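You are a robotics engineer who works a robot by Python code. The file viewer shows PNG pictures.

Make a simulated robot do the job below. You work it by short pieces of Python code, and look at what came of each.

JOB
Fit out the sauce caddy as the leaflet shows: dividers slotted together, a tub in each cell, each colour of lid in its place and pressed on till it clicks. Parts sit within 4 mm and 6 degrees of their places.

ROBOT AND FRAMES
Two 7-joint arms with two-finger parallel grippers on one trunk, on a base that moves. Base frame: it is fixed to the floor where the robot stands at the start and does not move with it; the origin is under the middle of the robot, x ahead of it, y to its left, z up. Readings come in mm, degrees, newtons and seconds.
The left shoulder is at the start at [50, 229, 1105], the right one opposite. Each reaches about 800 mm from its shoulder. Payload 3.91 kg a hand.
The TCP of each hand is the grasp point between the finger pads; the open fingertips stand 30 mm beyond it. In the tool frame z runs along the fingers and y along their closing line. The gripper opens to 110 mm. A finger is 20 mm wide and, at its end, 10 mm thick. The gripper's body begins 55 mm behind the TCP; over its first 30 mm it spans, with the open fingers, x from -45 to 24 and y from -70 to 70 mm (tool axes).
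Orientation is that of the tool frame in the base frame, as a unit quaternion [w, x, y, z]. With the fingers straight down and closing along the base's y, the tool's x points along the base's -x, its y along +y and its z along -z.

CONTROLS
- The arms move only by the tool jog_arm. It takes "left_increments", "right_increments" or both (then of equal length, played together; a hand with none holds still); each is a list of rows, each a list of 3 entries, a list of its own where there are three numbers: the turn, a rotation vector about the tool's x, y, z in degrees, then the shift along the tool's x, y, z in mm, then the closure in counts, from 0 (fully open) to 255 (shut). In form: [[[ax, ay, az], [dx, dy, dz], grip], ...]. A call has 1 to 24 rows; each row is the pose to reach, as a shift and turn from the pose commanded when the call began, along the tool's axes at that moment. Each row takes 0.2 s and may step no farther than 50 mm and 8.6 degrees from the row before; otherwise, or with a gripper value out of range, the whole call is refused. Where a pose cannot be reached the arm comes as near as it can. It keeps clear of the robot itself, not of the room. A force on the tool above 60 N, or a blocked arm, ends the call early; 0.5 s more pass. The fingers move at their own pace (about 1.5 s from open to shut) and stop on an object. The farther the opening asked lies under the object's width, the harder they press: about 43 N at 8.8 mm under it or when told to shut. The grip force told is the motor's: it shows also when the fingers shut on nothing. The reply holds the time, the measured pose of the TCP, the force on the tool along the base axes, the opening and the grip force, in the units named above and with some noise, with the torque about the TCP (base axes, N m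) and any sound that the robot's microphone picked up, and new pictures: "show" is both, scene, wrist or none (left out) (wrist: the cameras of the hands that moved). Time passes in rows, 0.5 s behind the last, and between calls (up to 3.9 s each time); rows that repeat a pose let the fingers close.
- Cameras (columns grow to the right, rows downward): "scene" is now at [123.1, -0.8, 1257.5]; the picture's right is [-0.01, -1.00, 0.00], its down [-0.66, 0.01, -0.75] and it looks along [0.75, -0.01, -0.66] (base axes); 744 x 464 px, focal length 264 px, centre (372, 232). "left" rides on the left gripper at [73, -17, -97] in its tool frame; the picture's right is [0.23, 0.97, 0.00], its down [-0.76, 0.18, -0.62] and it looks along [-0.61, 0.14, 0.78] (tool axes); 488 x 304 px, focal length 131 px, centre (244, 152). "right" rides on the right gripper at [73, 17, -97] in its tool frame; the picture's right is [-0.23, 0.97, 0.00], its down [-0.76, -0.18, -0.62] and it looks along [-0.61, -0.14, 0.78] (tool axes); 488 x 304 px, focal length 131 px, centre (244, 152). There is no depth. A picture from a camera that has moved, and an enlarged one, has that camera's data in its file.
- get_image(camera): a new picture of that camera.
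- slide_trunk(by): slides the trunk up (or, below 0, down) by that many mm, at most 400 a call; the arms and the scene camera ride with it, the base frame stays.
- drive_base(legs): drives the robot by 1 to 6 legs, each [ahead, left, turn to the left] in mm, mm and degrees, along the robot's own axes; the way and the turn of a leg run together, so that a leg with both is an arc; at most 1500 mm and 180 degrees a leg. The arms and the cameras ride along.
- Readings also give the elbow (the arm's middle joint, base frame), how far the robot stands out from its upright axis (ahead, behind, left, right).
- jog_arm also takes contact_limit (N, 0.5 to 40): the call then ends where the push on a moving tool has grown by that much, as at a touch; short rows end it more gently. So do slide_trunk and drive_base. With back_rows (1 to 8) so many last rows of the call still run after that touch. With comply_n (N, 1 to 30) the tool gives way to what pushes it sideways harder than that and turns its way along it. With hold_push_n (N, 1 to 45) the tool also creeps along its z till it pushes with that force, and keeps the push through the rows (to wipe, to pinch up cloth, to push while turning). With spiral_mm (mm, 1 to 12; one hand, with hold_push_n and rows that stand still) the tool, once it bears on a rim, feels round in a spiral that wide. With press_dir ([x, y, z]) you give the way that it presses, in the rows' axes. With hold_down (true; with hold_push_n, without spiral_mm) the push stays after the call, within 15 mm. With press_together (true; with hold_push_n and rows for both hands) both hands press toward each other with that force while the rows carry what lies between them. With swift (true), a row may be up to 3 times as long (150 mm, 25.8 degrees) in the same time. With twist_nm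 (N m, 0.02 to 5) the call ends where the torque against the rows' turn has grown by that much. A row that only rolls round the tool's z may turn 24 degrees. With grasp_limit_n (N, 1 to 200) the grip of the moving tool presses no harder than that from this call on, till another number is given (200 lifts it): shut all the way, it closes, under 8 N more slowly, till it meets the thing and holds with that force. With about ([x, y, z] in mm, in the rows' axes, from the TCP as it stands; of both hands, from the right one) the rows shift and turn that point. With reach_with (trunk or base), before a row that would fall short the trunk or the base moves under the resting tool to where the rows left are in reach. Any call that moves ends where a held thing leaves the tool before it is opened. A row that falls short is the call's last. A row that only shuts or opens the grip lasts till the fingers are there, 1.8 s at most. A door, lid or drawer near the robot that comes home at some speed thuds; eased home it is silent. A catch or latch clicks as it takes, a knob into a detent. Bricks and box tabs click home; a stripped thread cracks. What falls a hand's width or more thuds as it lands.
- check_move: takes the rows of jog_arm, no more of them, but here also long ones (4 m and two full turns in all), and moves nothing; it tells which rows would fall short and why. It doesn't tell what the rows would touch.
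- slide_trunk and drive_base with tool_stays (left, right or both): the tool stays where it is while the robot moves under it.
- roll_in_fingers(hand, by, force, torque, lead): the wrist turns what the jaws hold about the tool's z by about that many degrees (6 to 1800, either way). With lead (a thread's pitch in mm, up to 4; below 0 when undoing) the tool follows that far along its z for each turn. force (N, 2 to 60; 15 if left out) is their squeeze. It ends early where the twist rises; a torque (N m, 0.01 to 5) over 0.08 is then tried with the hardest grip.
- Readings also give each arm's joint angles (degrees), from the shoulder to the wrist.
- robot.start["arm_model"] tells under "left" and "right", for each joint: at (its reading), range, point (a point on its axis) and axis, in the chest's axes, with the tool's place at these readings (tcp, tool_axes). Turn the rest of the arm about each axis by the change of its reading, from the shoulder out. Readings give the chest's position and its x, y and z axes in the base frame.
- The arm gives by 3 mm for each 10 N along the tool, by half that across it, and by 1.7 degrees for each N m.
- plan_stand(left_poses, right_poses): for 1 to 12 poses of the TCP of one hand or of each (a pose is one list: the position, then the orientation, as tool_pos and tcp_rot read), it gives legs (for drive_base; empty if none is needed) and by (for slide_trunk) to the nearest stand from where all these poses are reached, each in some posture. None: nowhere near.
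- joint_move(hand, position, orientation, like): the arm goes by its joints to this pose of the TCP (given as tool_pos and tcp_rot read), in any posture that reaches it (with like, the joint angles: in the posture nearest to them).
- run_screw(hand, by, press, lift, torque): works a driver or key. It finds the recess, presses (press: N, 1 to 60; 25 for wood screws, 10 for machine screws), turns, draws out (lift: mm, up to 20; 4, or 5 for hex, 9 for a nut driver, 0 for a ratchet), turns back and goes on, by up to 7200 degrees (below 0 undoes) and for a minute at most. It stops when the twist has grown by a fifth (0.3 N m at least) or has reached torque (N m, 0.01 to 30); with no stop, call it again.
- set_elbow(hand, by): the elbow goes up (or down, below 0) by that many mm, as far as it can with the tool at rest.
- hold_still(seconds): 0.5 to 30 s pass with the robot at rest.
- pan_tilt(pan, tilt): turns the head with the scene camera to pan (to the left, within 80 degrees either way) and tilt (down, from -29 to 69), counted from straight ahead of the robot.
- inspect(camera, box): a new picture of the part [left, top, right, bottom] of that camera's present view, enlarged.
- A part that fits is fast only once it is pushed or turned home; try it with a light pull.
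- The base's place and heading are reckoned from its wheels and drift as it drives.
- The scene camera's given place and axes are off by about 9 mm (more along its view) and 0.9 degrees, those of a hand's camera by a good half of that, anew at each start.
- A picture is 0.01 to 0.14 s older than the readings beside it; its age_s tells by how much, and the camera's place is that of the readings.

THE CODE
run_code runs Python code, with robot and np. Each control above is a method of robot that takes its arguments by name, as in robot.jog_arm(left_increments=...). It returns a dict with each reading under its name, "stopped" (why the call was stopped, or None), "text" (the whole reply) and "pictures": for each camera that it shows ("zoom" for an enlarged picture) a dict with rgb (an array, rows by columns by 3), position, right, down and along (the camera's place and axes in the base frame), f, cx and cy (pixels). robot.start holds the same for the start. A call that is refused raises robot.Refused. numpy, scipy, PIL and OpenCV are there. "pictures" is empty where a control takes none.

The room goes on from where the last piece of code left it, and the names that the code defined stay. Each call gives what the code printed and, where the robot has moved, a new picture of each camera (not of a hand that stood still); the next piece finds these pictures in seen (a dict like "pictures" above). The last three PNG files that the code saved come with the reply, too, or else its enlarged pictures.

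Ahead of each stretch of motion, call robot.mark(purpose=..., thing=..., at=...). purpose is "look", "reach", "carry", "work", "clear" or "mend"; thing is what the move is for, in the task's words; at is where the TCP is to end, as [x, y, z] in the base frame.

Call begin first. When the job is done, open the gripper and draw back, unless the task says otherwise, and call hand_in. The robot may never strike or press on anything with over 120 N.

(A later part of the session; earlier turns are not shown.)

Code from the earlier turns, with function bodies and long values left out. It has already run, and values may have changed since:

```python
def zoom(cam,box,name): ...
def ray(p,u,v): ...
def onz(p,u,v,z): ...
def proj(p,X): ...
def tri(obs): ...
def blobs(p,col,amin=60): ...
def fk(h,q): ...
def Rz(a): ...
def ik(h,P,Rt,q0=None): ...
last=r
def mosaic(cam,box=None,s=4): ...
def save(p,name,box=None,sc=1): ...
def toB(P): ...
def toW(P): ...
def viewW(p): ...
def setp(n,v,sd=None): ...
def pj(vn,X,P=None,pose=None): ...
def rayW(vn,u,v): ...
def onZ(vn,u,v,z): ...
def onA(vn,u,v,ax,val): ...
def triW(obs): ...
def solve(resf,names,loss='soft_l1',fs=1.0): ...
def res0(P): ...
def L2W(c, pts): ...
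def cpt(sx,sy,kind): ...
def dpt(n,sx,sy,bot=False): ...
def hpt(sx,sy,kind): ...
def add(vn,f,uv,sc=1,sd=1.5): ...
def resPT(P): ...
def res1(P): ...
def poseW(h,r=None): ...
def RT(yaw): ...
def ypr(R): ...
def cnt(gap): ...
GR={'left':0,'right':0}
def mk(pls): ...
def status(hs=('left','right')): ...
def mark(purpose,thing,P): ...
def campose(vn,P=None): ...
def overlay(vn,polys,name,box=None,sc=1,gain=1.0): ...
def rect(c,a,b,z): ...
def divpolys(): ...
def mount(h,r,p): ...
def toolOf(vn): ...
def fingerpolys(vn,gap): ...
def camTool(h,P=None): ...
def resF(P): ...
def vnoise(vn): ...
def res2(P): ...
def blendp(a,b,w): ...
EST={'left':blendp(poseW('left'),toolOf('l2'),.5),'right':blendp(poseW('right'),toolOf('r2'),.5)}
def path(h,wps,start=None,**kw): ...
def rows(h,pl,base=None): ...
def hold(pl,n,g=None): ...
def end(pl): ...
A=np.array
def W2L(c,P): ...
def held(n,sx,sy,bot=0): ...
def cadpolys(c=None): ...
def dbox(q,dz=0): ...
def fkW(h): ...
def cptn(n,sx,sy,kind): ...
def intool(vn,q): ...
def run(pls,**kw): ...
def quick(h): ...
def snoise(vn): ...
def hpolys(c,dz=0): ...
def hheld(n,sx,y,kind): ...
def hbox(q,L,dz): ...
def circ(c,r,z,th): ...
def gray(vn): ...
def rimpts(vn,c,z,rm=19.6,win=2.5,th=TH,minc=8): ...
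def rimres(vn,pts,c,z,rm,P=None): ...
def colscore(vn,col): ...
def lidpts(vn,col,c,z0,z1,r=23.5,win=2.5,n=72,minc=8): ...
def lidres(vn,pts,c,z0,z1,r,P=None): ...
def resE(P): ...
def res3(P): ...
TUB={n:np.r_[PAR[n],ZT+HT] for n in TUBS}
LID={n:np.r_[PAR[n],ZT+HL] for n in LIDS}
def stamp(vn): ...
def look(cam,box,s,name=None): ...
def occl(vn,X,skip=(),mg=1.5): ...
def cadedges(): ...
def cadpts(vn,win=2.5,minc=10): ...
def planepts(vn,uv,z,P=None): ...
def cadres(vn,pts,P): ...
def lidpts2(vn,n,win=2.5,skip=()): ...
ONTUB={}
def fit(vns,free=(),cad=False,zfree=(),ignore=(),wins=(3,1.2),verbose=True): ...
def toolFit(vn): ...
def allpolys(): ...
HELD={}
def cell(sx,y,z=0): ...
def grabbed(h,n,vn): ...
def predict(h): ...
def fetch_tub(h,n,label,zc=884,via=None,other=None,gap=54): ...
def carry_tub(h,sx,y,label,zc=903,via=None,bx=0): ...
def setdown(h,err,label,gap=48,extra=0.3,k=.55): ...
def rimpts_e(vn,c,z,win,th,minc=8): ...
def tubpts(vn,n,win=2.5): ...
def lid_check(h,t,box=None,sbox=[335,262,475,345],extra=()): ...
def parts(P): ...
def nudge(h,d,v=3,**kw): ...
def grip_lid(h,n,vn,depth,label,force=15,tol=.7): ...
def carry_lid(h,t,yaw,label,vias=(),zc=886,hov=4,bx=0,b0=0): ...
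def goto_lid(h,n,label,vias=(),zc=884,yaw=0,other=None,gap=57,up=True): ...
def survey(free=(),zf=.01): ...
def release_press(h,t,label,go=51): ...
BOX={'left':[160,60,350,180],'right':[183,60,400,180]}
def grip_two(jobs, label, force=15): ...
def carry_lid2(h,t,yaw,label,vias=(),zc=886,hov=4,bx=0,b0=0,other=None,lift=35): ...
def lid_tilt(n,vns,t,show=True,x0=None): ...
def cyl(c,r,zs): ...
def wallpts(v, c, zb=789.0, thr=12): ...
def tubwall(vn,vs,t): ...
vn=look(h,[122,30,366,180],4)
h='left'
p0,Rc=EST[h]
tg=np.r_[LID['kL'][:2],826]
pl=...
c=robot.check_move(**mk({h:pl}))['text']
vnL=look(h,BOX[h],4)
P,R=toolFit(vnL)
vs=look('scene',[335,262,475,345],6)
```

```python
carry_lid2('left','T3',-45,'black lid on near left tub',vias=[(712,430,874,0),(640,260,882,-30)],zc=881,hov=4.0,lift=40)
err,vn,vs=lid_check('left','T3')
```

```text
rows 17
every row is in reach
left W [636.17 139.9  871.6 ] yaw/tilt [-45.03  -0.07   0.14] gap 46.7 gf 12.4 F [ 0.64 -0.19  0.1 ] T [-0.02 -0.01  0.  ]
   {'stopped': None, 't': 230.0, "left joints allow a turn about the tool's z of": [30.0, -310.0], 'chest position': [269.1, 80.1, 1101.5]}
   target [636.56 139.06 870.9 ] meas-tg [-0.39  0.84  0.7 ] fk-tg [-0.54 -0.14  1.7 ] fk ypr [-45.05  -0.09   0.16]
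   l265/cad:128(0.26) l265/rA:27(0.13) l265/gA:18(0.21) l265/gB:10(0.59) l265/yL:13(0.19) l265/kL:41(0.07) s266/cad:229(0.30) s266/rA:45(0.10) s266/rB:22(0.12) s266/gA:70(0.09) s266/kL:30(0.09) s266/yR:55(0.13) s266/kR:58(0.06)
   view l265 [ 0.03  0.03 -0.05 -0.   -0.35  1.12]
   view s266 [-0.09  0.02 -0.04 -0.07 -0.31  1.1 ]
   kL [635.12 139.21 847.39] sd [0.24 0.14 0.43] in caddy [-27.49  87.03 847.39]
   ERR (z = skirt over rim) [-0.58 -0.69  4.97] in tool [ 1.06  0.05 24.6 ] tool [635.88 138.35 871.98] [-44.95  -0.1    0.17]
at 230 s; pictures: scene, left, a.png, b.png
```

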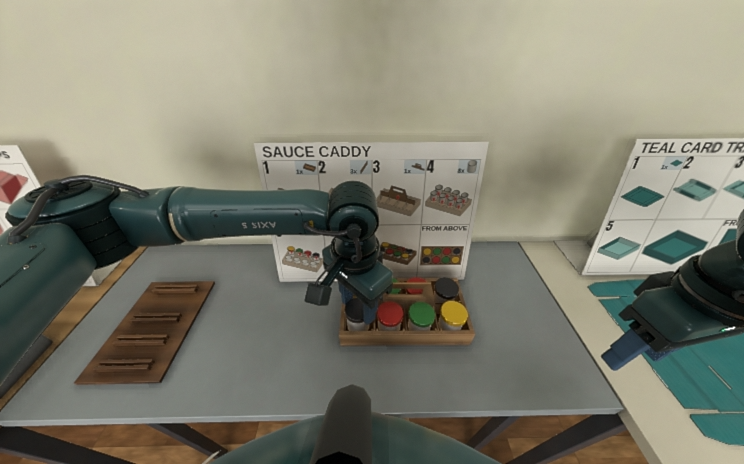

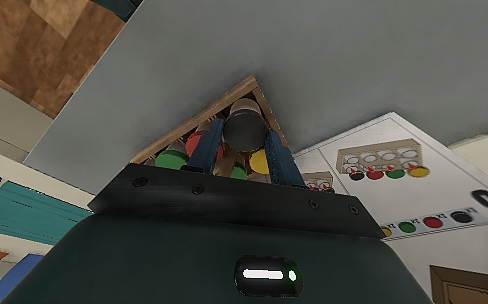

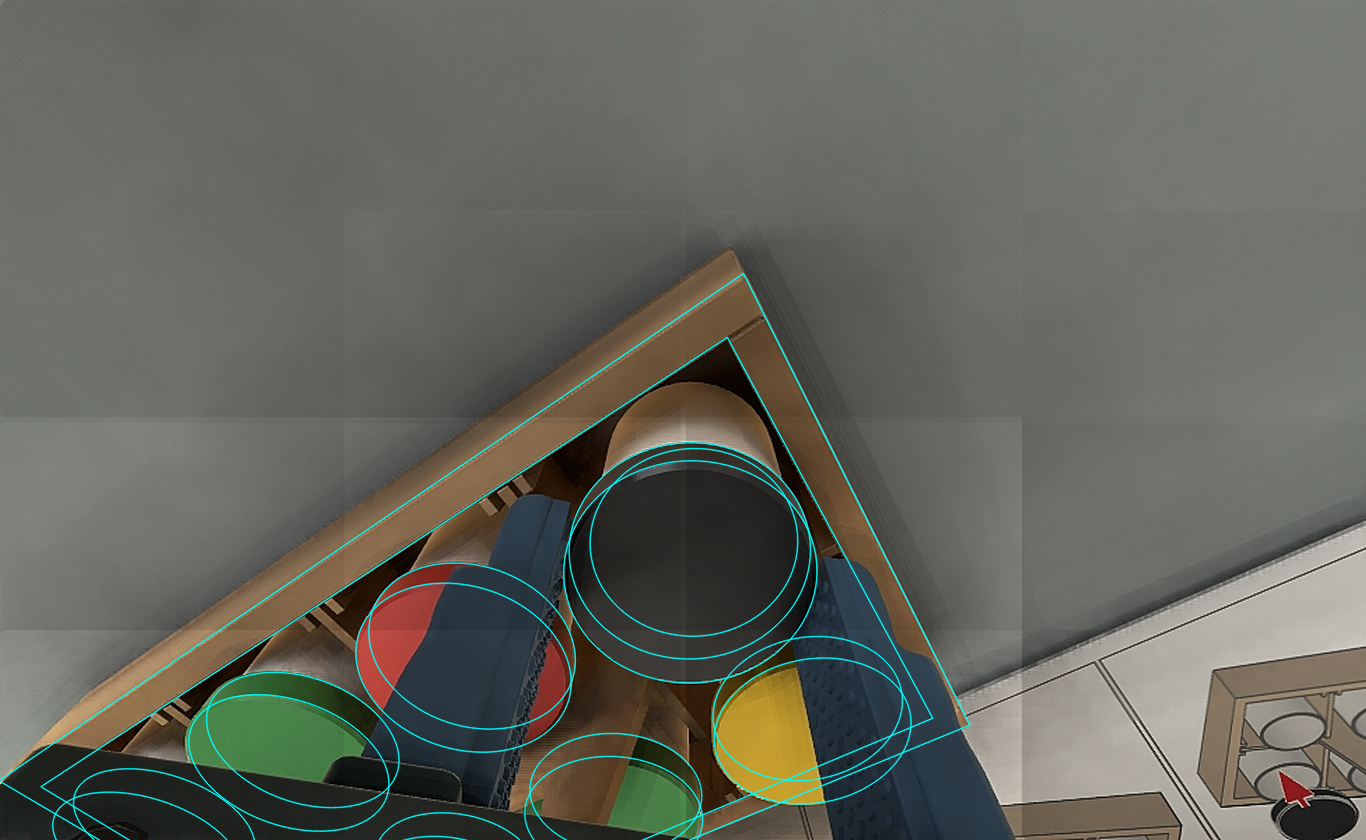

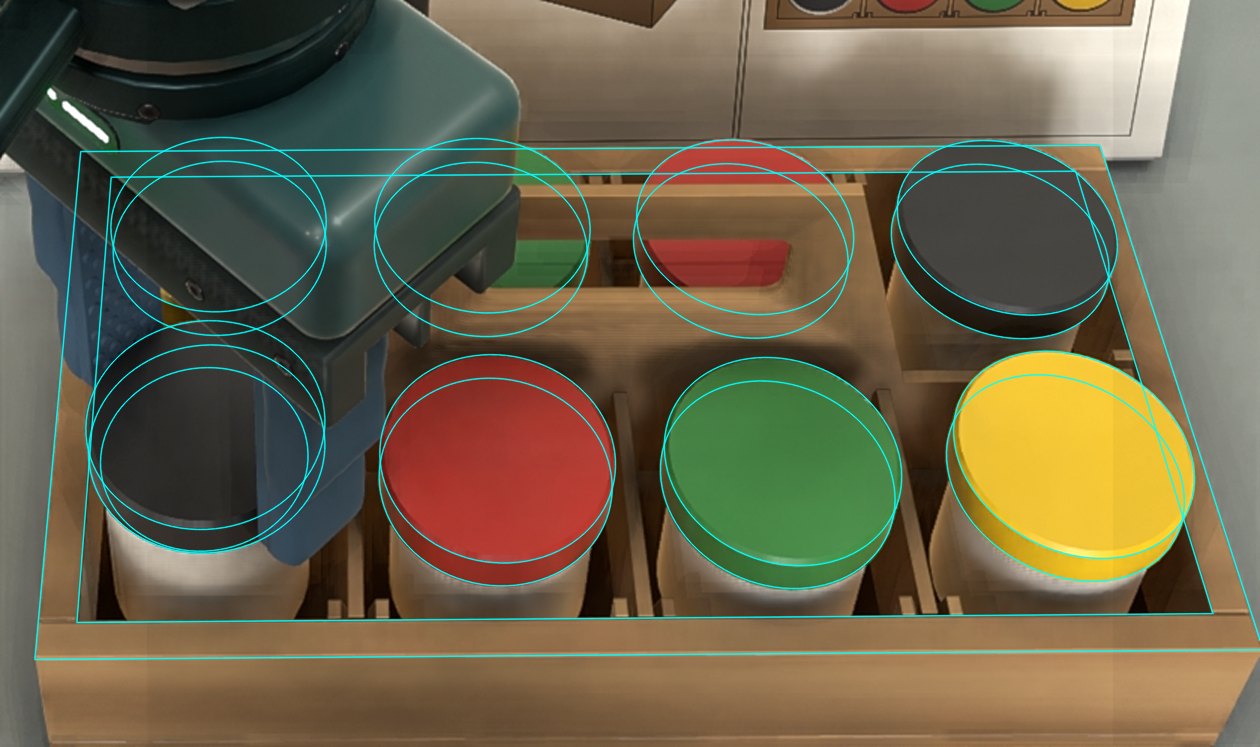

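```python
h='left'
nudge(h,[0.5,0.6,-3.2])
err,vn,vs=lid_check('left','T3')
```

```text
left W [635.98 139.25 868.9 ] yaw/tilt [-45.03  -0.18   0.18] gap 46.7 gf 12.0 F [ 0.76 -0.27 -0.2 ] T [-0.    0.01  0.  ]
   {'stopped': None, 't': 230.7, "left joints allow a turn about the tool's z of": [30.0, -320.0], 'chest position': [269.1, 80.1, 1101.5]}
   target [636.92 139.95 867.95] meas-tg [-0.94 -0.7   0.95] fk-tg [-0.55 -1.39  1.19] fk ypr [-45.09  -0.06   0.18]
   l267/cad:123(0.24) l267/rA:25(0.17) l267/gA:18(0.15) l267/gB:10(0.59) l267/yL:14(0.15) l267/kL:39(0.06) s268/cad:227(0.30) s268/rA:43(0.09) s268/rB:22(0.11) s268/gA:70(0.09) s268/kL:25(0.13) s268/yR:55(0.12) s268/kR:58(0.06)
   view l267 [-0.01  0.02 -0.06 -0.12  0.33  0.61]
   view s268 [-0.09  0.02 -0.04 -0.03 -0.3   1.07]
   kL [635.69 138.99 843.33] sd [0.22 0.14 0.4 ] in caddy [-26.92  86.81 843.33]
   ERR (z = skirt over rim) [-0.01 -0.91  0.91] in tool [ 0.98  0.04 24.88] tool [636.4 138.2 868.2] [-44.92  -0.1    0.15]
at 231 s; pictures: scene, left, a.png, b.png
```

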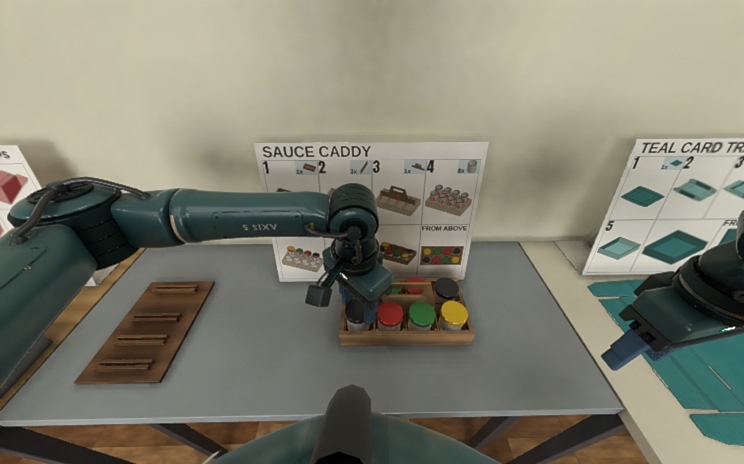

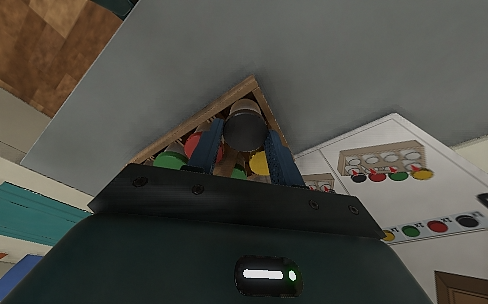

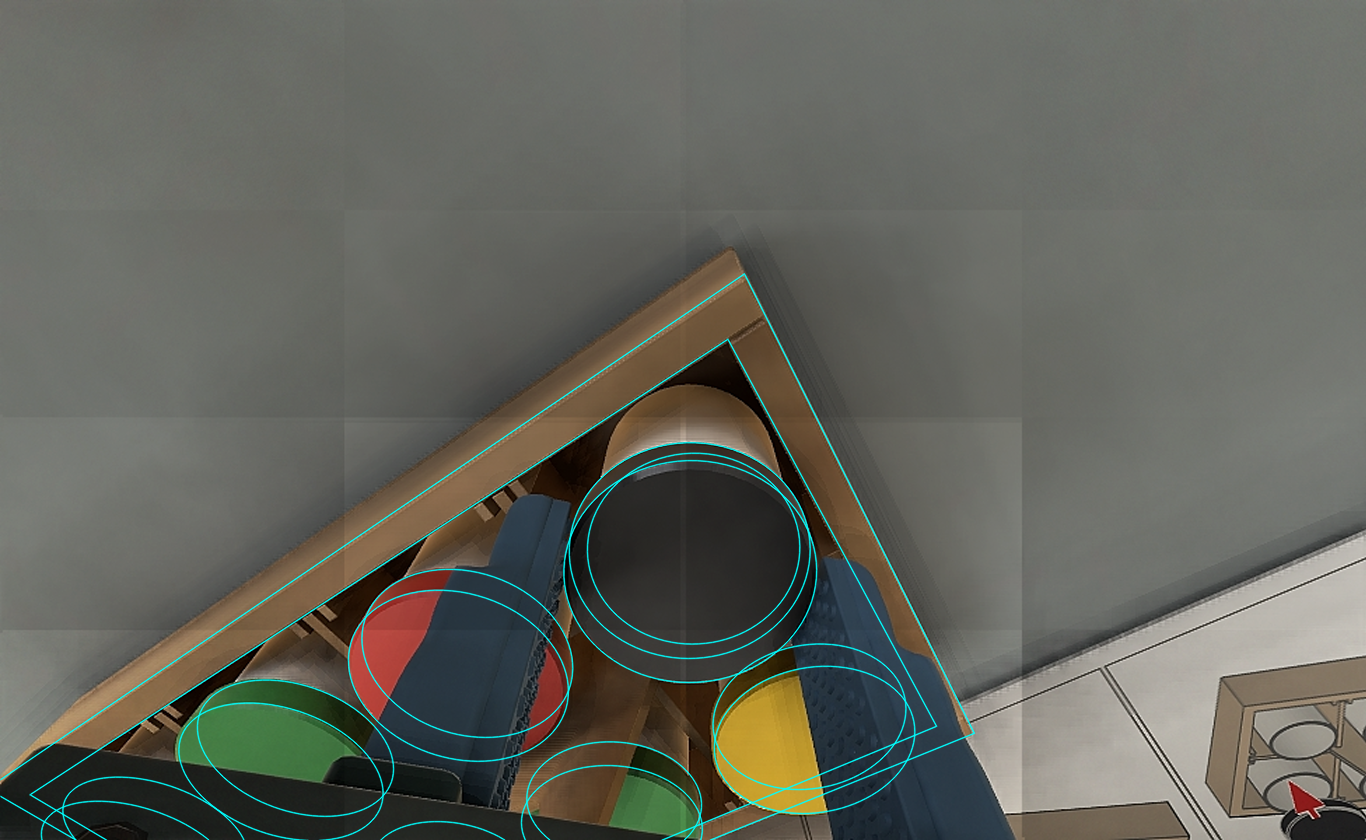

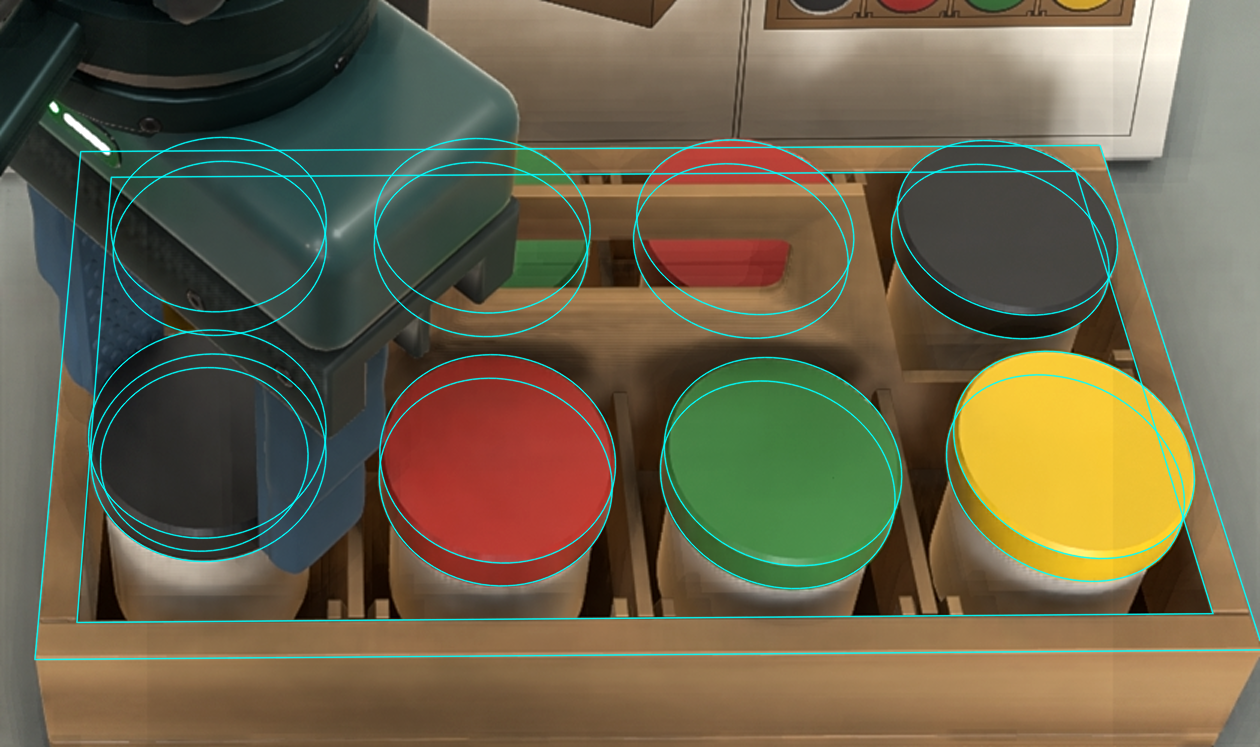

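```python
h='left'
p0,Rc=EST[h];g=GR[h]
run({h:[(p0+d,Rc,g) for d in A([[0,.75,.2],[0,.75,-.6],[0,.75,-2.0],[0,.75,-3.4]])]},contact_limit=2.5)
err,vn,vs=lid_check('left','T3')
x=lid_tilt('kL',[vn,vs],'T3',show=False);tubwall(vn,vs,'T3')
```

```text
left W [637.03 139.64 863.5 ] yaw/tilt [-45.03  -0.15   0.29] gap 46.7 gf 11.9 F [-0.08 -0.12 -0.4 ] T [-0.01  0.01  0.02]
   {'stopped': None, 't': 231.8, "left joints allow a turn about the tool's z of": [30.0, -320.0], 'chest position': [269.1, 80.1, 1101.5]}
   target [636.59 140.46 864.88] meas-tg [ 0.44 -0.82 -1.38] fk-tg [ 0.32  0.07 -0.38] fk ypr [-44.95  -0.07   0.21]
   l269/cad:108(0.30) l269/rA:22(0.22) l269/gA:16(0.20) l269/yL:14(0.19) l269/kL:35(0.05) s270/cad:223(0.29) s270/rA:43(0.12) s270/rB:22(0.10) s270/gA:70(0.09) s270/kL:26(0.13) s270/yR:55(0.11) s270/kR:58(0.06)
   view l269 [ 0.02 -0.03 -0.03 -1.   -0.58  0.2 ]
   view s270 [-0.09  0.02 -0.02 -0.02 -0.42  1.09]
   kL [635.93 140.27 839.22] sd [0.25 0.16 0.43] in caddy [-26.68  88.1  839.22]
   ERR (z = skirt over rim) [ 0.23  0.37 -3.2 ] in tool [ 1.07  0.06 24.77] tool [636.67 139.39 863.99] [-45.05  -0.06   0.19]
kL top [636.03 140.29 839.08] rotX,rotY [1.03 0.27] med 0.12561393633536078 n [44, 30]
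   skirt centre - rim centre [ 0.28  0.56 -3.34]  near/far skirt z over rim -3.236818571867502 -3.445828857467518
l269 -72:-0.2 -72:-0.2 -68:-0.3 -65:-0.3 -61:-0.4 -58:-0.4 -54:-0.4 -50:-0.4 -47:-0.4 -43:-0.5 3:-0.4 7:-0.5 10:-0.4 14:-0.5 18:-0.5 21:-0.6 39:-0.5 43:-0.4 47:-0.3 50:-0.3 54:-0.3 58:-0.3 61:-0.2 65:-0.2 68:-0.2 72:-0.2 72:-0.2
     -791:-0.2 -793:-0.2 -795:-0.2 -797:-0.2 -799:-0.2 +791:-0.1 +793:-0.1 +795:-0.1 +797:-0.1 +799:-0.1 +801:-0.1 +803:0.0 +805:0.1 +807:0.2 +809:0.6 +811:1.0
s270 -803:-0.0 -805:-0.0 -807:-0.0
at 232 s; pictures: scene, left, a.png, b.png
```

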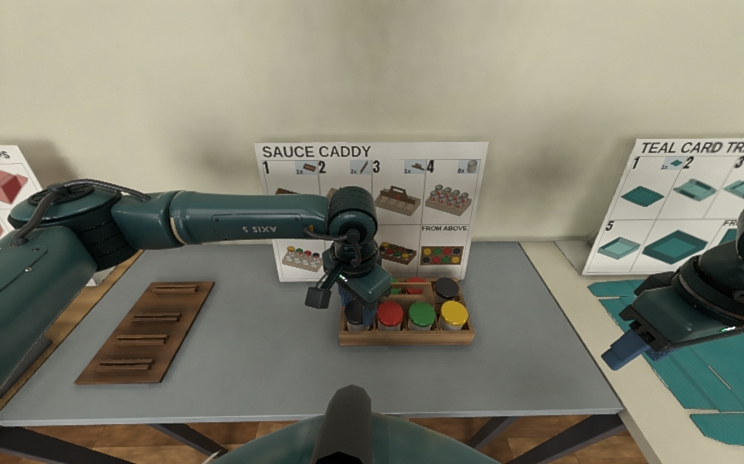

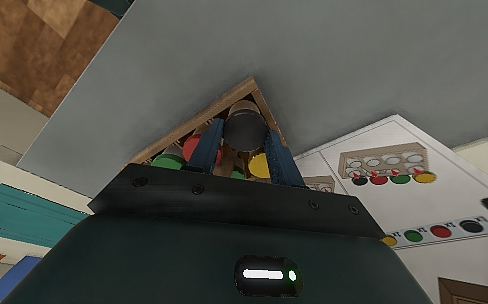

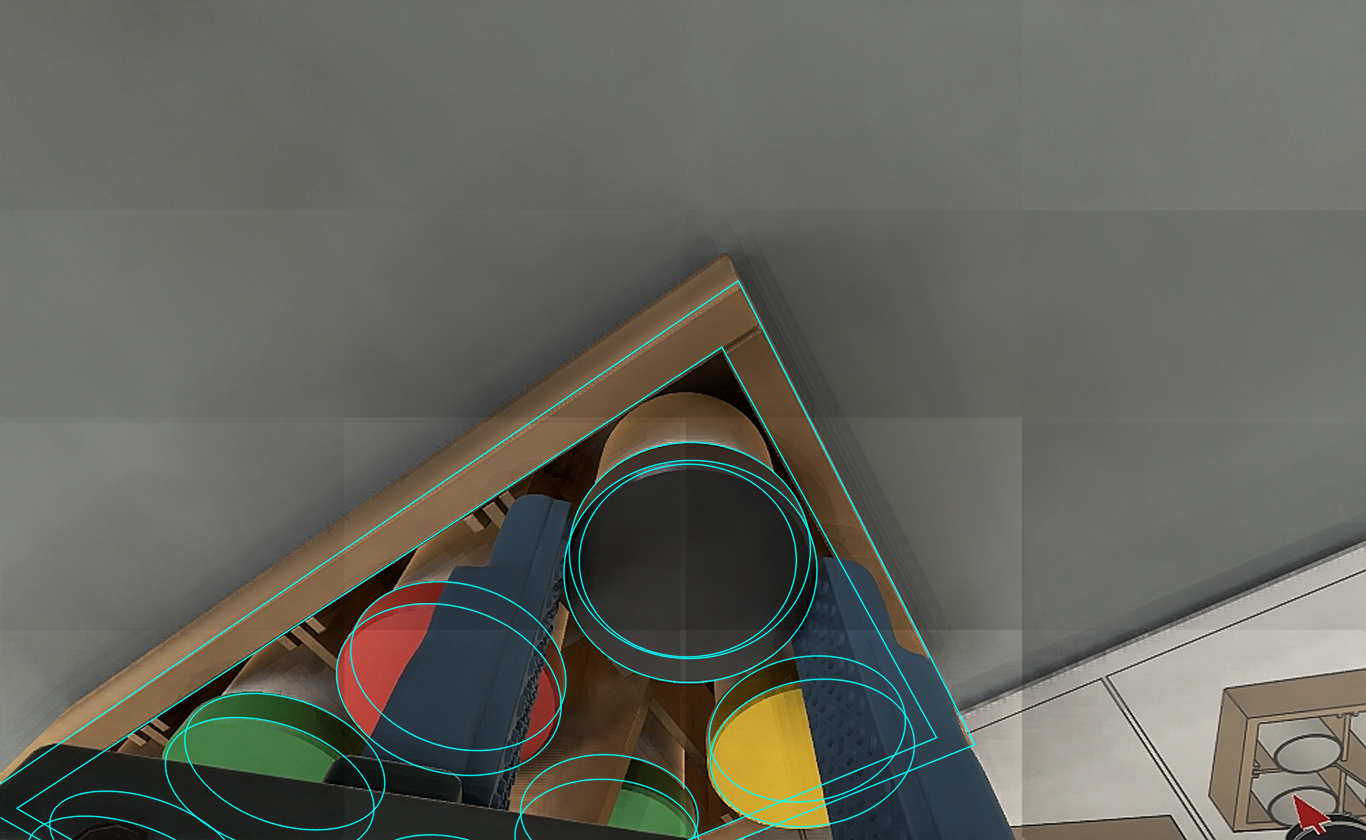

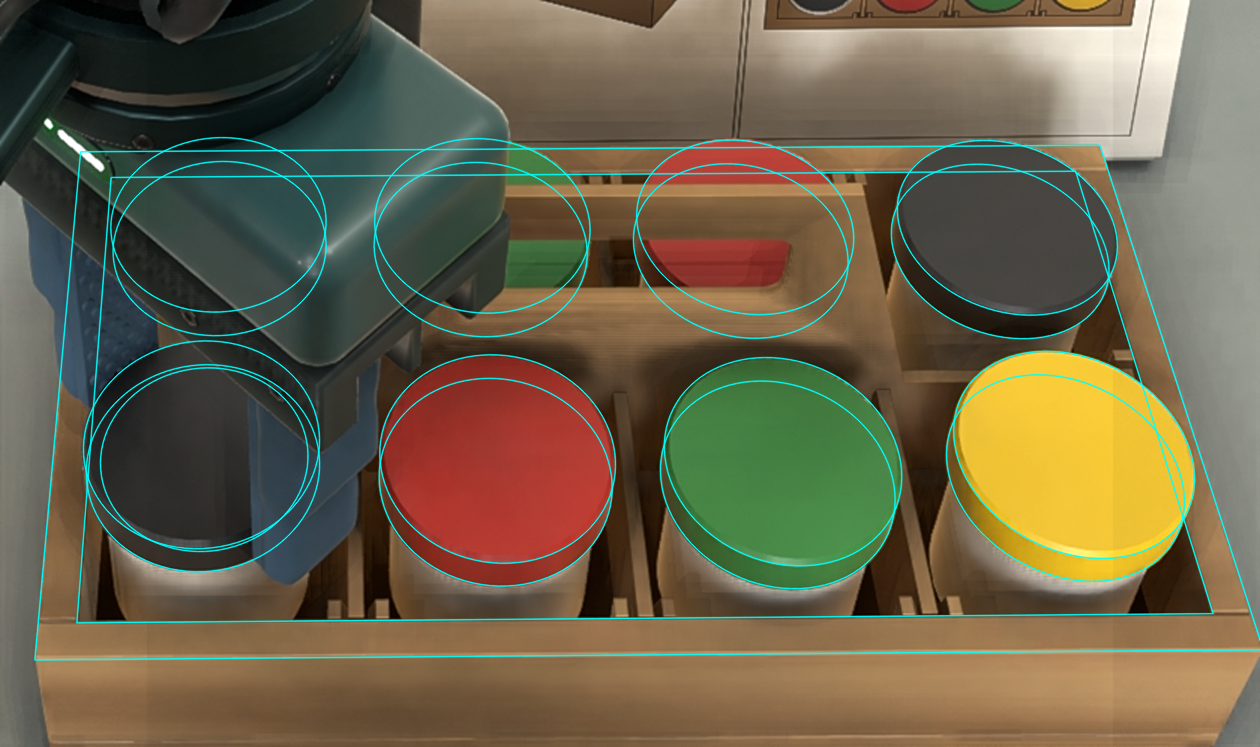

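```python
h='left'
mark('work','black lid on near left tub',EST[h][0]+[0,0,-4])
nudge(h,[-.3,-.4,-7.5],v=1.8,contact_limit=6)
print(last.get('heard'))
vn=look(h,[122,30,366,180],4);vs=look('scene',[335,262,475,345],6)
LID['kL']=np.r_[TUB['T3'][:2],836.3]
fit([vn,vs],free=['kL'],zfree={'kL':1.5},ignore=['T3'],wins=(2.5,1.0));print(toolFit(vn)[0])
overlay(vn,allpolys(),'a.png',None,1.4,1.3);overlay(vs,allpolys(),'b.png',None,1.5,1.2)
```

```text
left W [637.23 141.4  860.2 ] yaw/tilt [-45.03  -0.15   0.29] gap 46.7 gf 12.2 F [-0.92  1.77  0.7 ] T [0.01 0.   0.  ]
   {'stopped': "stopped in row 5 (left hand): the force on the tool changed by as much as was asked; the commanded pose now lies on the row's line, as far along as the tool got", 't': 233.6, "left joints allow a turn about the tool's z of": [30.0, -320.0], 'chest position': [269.0, 80.1, 1101.4], 'heard': 'snap', 'stopped in row 5 (left hand)': "the force on the tool changed by as much as was asked; the commanded pose now lies on the row's line, as far along as the tool got"}
   target [636.45 139.77 856.9 ] meas-tg [0.78 1.63 3.3 ] fk-tg [ 0.34 -0.02  4.67] fk ypr [-44.99  -0.01   0.13]
snap
   l271/cad:103(0.22) l271/rA:21(0.37) l271/yL:19(0.19) l271/kL:37(0.08) s272/cad:222(0.32) s272/rA:42(0.10) s272/rB:22(0.08) s272/gA:70(0.11) s272/kL:30(0.25) s272/yR:58(0.15) s272/kR:58(0.06)
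   view l271 [-0.01 -0.04 -0.03 -1.23  0.03  0.21]
   view s272 [-0.09  0.   -0.03  0.08 -0.32  0.97]
   kL [635.76 139.73 835.81] sd [0.31 0.16 0.58] in caddy [-26.85  87.55 835.81]
[636.31 138.92 861.  ]
at 234 s; pictures: scene, left, a.png, b.png
```

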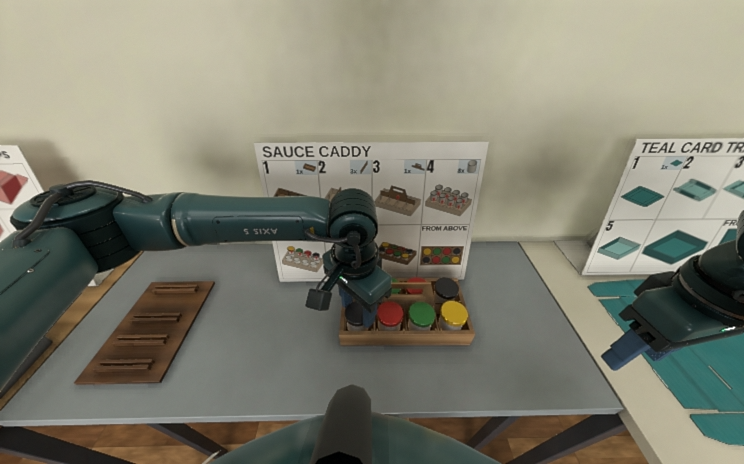

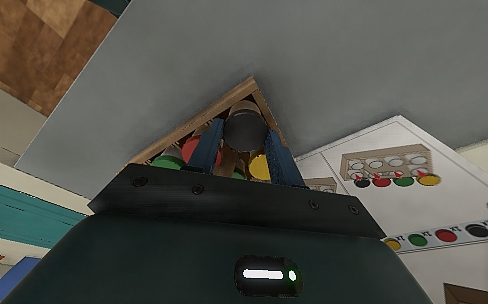

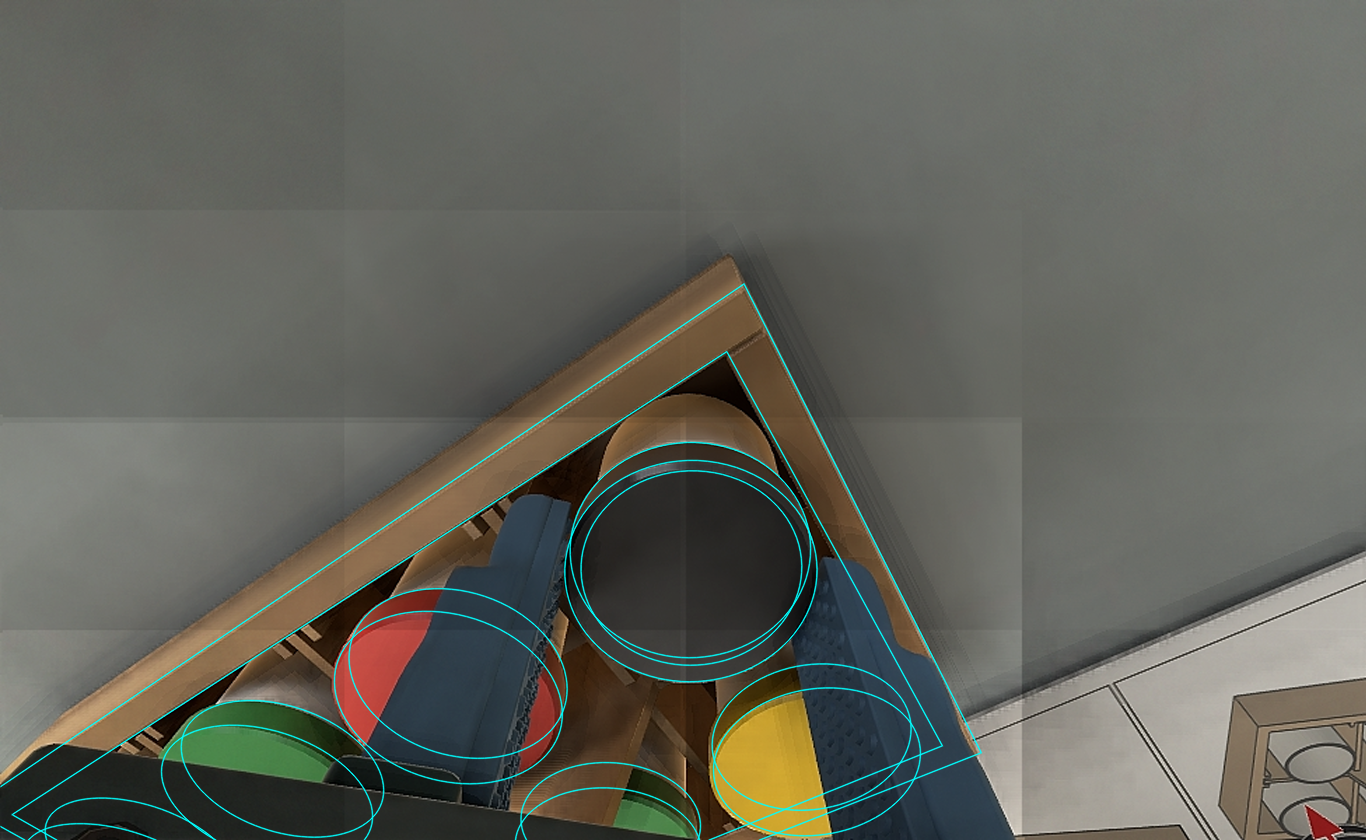

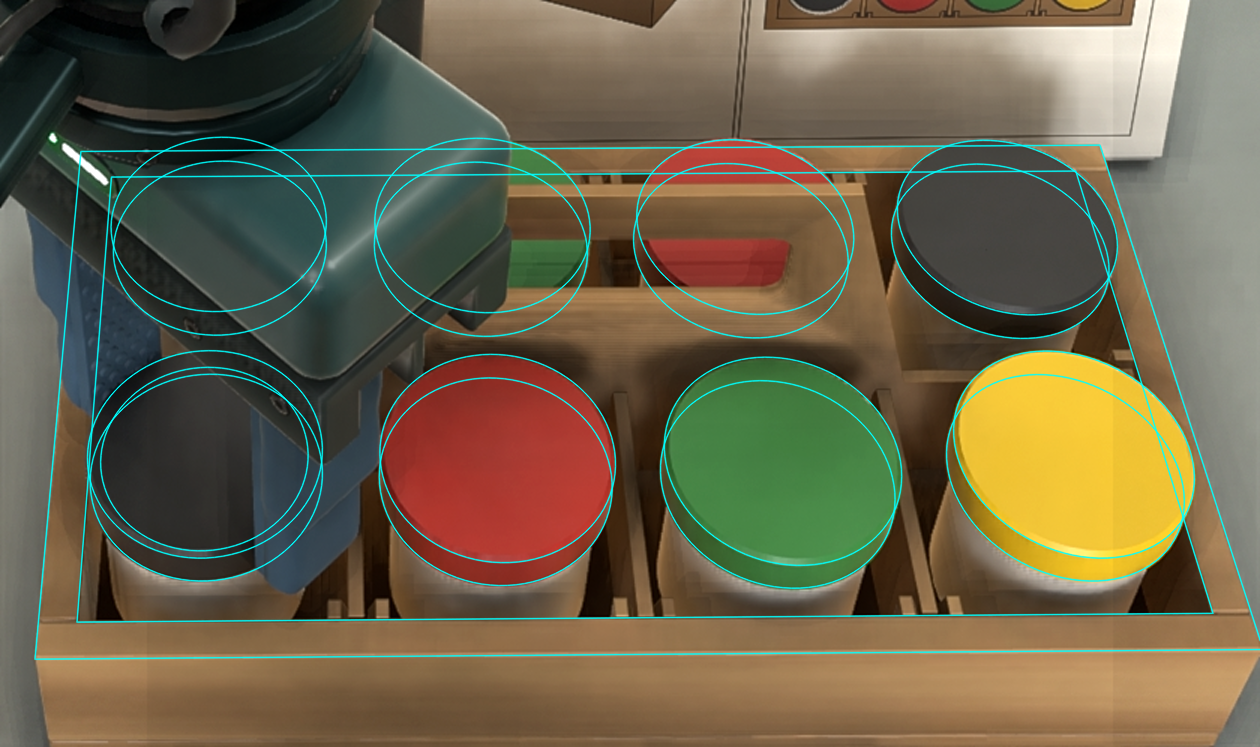

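```python
h='left'
p0,Rc=EST[h];g=GR[h]
mark('work','black lid and its tub: light pull, set down centred',p0+[-1.5,-1.9,0])
run({h:[(p0+d,Rc,g) for d in A([[-.2,-.3,2.2],[-1.2,-1.5,3.2],[-1.5,-1.9,2.0],[-1.5,-1.9,.6],[-1.5,-1.9,-.3]])]},contact_limit=4)
vn=look(h,[122,30,366,180],4);vs=look('scene',[335,262,475,345],6)
LID['kL']=LID['kL']+[-1.5,-1.9,.3]
fit([vn,vs],free=['kL'],zfree={'kL':1.5},ignore=['T3'],wins=(2.5,1.0));print(toolFit(vn)[0])
TUB['T3'][:2]=LID['kL'][:2];tubwall(vn,vs,'T3')
overlay(vn,allpolys(),'a.png',None,1.4,1.3);overlay(vs,allpolys(),'b.png',None,1.5,1.2)
```

```text
left W [634.61 137.79 861.5 ] yaw/tilt [-45.03  -0.15   0.29] gap 46.7 gf 12.5 F [-0.26 -0.86  0.  ] T [-0.01  0.02  0.01]
   {'stopped': None, 't': 235.0, "left joints allow a turn about the tool's z of": [30.0, -320.0], 'chest position': [269.1, 80.1, 1101.5]}
   target [635.73 139.5  859.9 ] meas-tg [-1.11 -1.71  1.6 ] fk-tg [-1.24 -0.87  0.85] fk ypr [-45.    -0.15   0.18]
   l273/cad:105(0.37) l273/rA:21(0.26) l273/gA:14(0.22) l273/yL:18(0.23) l273/kL:33(0.04) s274/cad:220(0.32) s274/rA:40(0.12) s274/rB:21(0.08) s274/gA:70(0.12) s274/kL:26(0.15) s274/yR:57(0.19) s274/kR:57(0.05)
   view l273 [-0.    0.01 -0.   -0.14 -0.08  0.01]
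   view s274 [-0.08  0.   -0.05  0.07 -0.18  0.85]
   kL [633.78 138.64 835.9 ] sd [0.28 0.16 0.53] in caddy [-28.83  86.47 835.9 ]
[634.41 137.92 860.94]
l273 -72:0.4 -72:0.4 -68:0.3 -65:0.3 -61:0.3 -58:0.3 -54:0.3 -50:0.3 -47:0.2 -43:0.3 -7:0.1 -3:0.2 61:-0.2 65:-0.2 68:-0.2 72:-0.2 72:-0.2
     -791:0.3 -793:0.3 -795:0.3 -797:0.3 -799:0.4 +791:-0.2 +793:-0.2 +795:-0.2 +797:-0.1 +799:-0.0 +803:0.5 +805:0.9 +807:1.3 +809:1.6
s274 -803:0.5 -805:0.5 -807:0.6
at 235 s; pictures: scene, a.png, b.png
```

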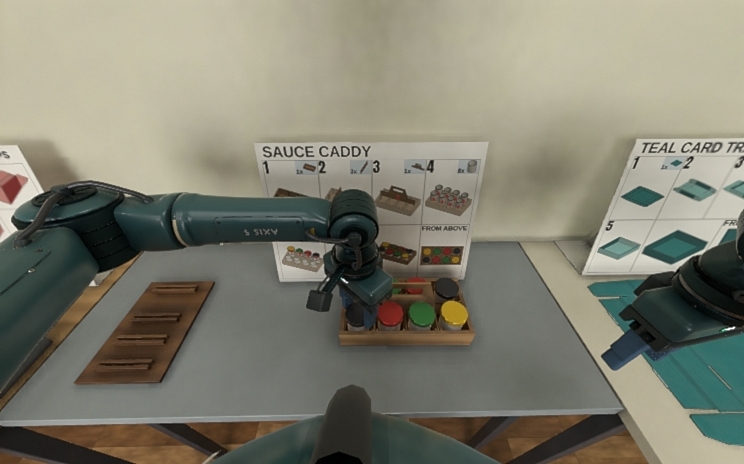

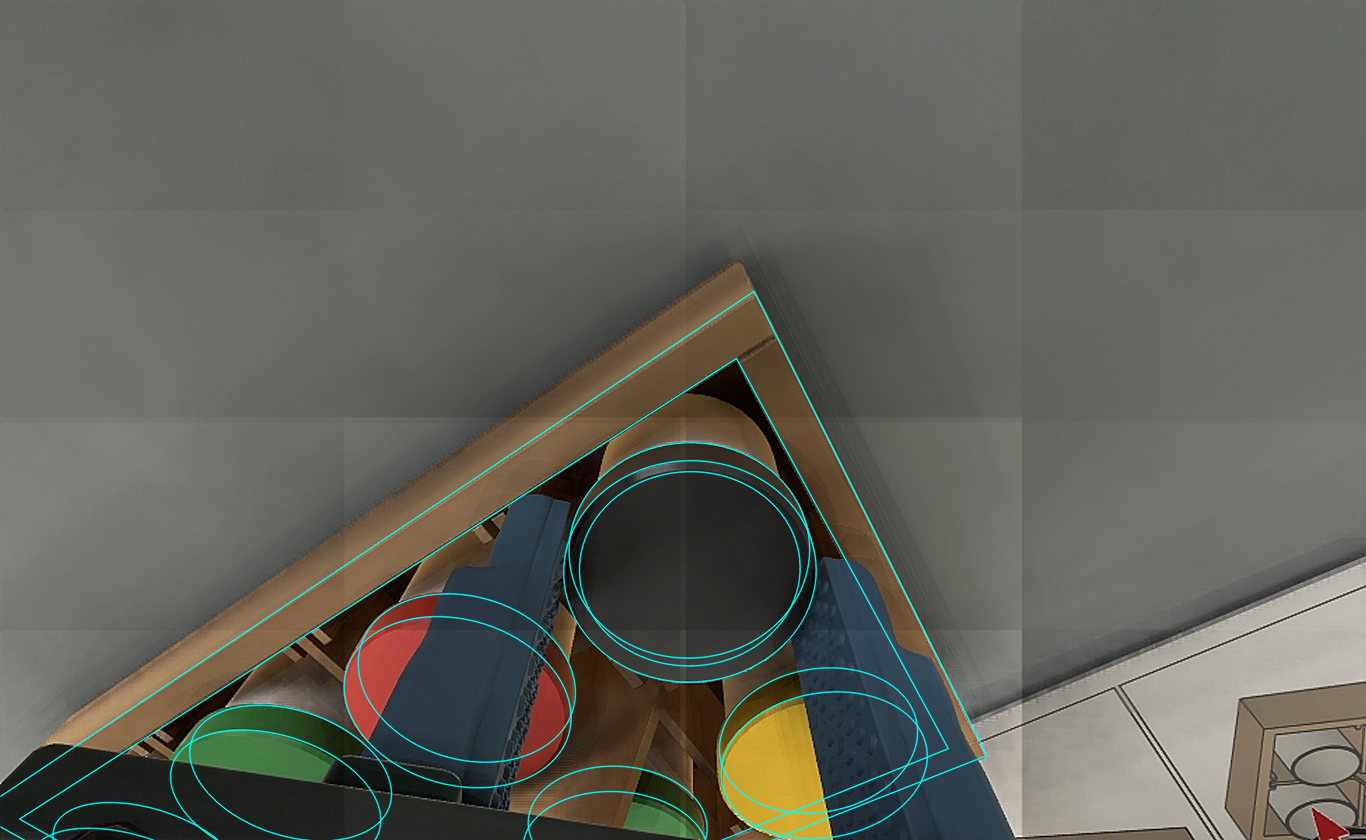

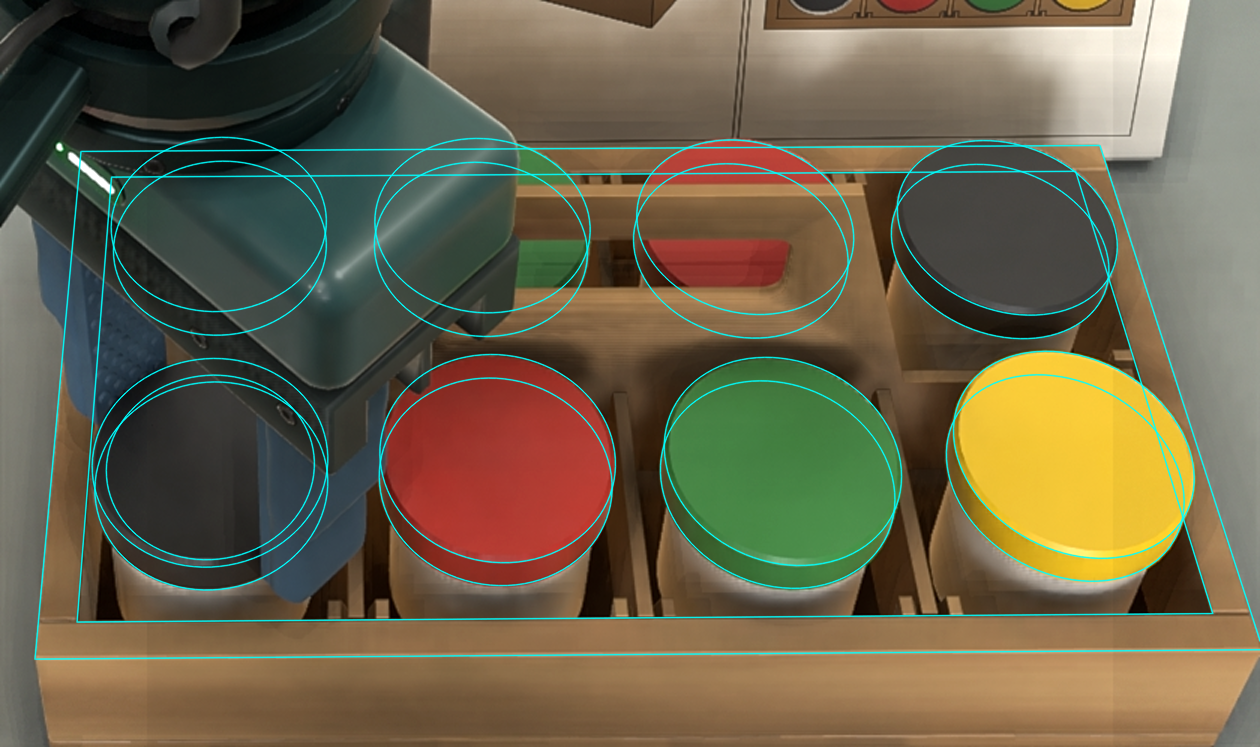

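```python
h='left'
HELD.pop(h);ONTUB['kL']='T3'
p0,Rc=EST[h]
mark('clear','black lid on near left tub',A([575,270,945.]))
run({h:[(p0,Rc,cnt(54))]})
pl=path(h,[(p0+[0,0,28],Rc,16),(A([575,270,945.]),RT(-10),38)],blend=[10],ease=1.5,grip=cnt(80),gat=.45)
c=robot.check_move(**mk({h:pl}))['text'];print(len(pl),c);assert 'every row' in c
run({h:pl})
for n in ONTUB: LID[n][2]=836.0
vs=look('scene',[335,262,475,345],6)
fit([vs],free=list(ONTUB),zfree={k:.01 for k in ONTUB},cad=True,wins=(2.5,1.0))
overlay(vs,allpolys(),'a.png',None,1.5,1.2)
vl=look('scene',[250,135,495,355],4);overlay(vl,[],'b.png',None,1.3,1.1)
```

```text
left W [634.5  137.87 861.4 ] yaw/tilt [-45.18  -0.07   0.14] gap 53.9 gf 0.1 F [-0.61  0.6  -0.3 ] T [ 0.   -0.02  0.02]
   {'stopped': None, 't': 235.6, "left joints allow a turn about the tool's z of": [30.0, -320.0], 'chest position': [269.1, 80.1, 1101.5]}
   target [635.34 138.9  860.46] meas-tg [-0.84 -1.03  0.94] fk-tg [-1.41 -0.38  0.31] fk ypr [-45.09  -0.16   0.16]
8 every row is in reach
left W [575.49 270.95 943.3 ] yaw/tilt [-10.04   0.11  -0.23] gap 79.8 gf 0.1 F [ 0.19  0.64 -0.5 ] T [-0.    0.01  0.  ]
   {'stopped': None, 't': 237.7, "left joints allow a turn about the tool's z of": [60.0, -280.0], 'chest position': [269.1, 80.0, 1101.5]}
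   target [575. 270. 945.] meas-tg [ 0.49  0.95 -1.7 ] fk-tg [-0.45  0.78 -0.6 ] fk ypr [-10.06   0.01  -0.13]
   s275/cad:281(0.13) s275/rA:64(0.13) s275/rB:22(0.09) s275/gA:69(0.07) s275/gB:32(0.11) s275/yL:58(0.20) s275/kL:41(0.07) s275/yR:59(0.18) s275/kR:58(0.10)
   view s275 [-0.17 -0.01  0.01  0.13 -0.6   0.3 ]
   kR [689.09 -35.   836.  ] sd [0.94 1.02 0.01] in caddy [ 27.83 -87.21 836.  ]
   rB [689.87  22.53 836.  ] sd [0.92 1.04 0.01] in caddy [ 28.47 -29.68 836.  ]
   gB [690.85  80.37 836.  ] sd [0.92 1.02 0.01] in caddy [ 29.32  28.17 836.  ]
   yL [691.88 138.56 836.  ] sd [0.93 1.03 0.01] in caddy [ 30.21  86.35 836.  ]
   yR [632.81 -35.61 836.  ] sd [0.92 0.98 0.01] in caddy [-28.46 -87.95 836.  ]
   gA [631.89  23.36 836.  ] sd [0.89 0.96 0.01] in caddy [-29.52 -28.99 836.  ]
   rA [633.22  80.75 836.  ] sd [0.88 0.96 0.01] in caddy [-28.32  28.41 836.  ]
   kL [633.   139.42 836.  ] sd [0.9  0.98 0.01] in caddy [-28.67  87.08 836.  ]
   CAD [661.47  52.27  -0.13] [0.88 1.   0.15]
at 238 s; pictures: scene, left, a.png, b.png
```

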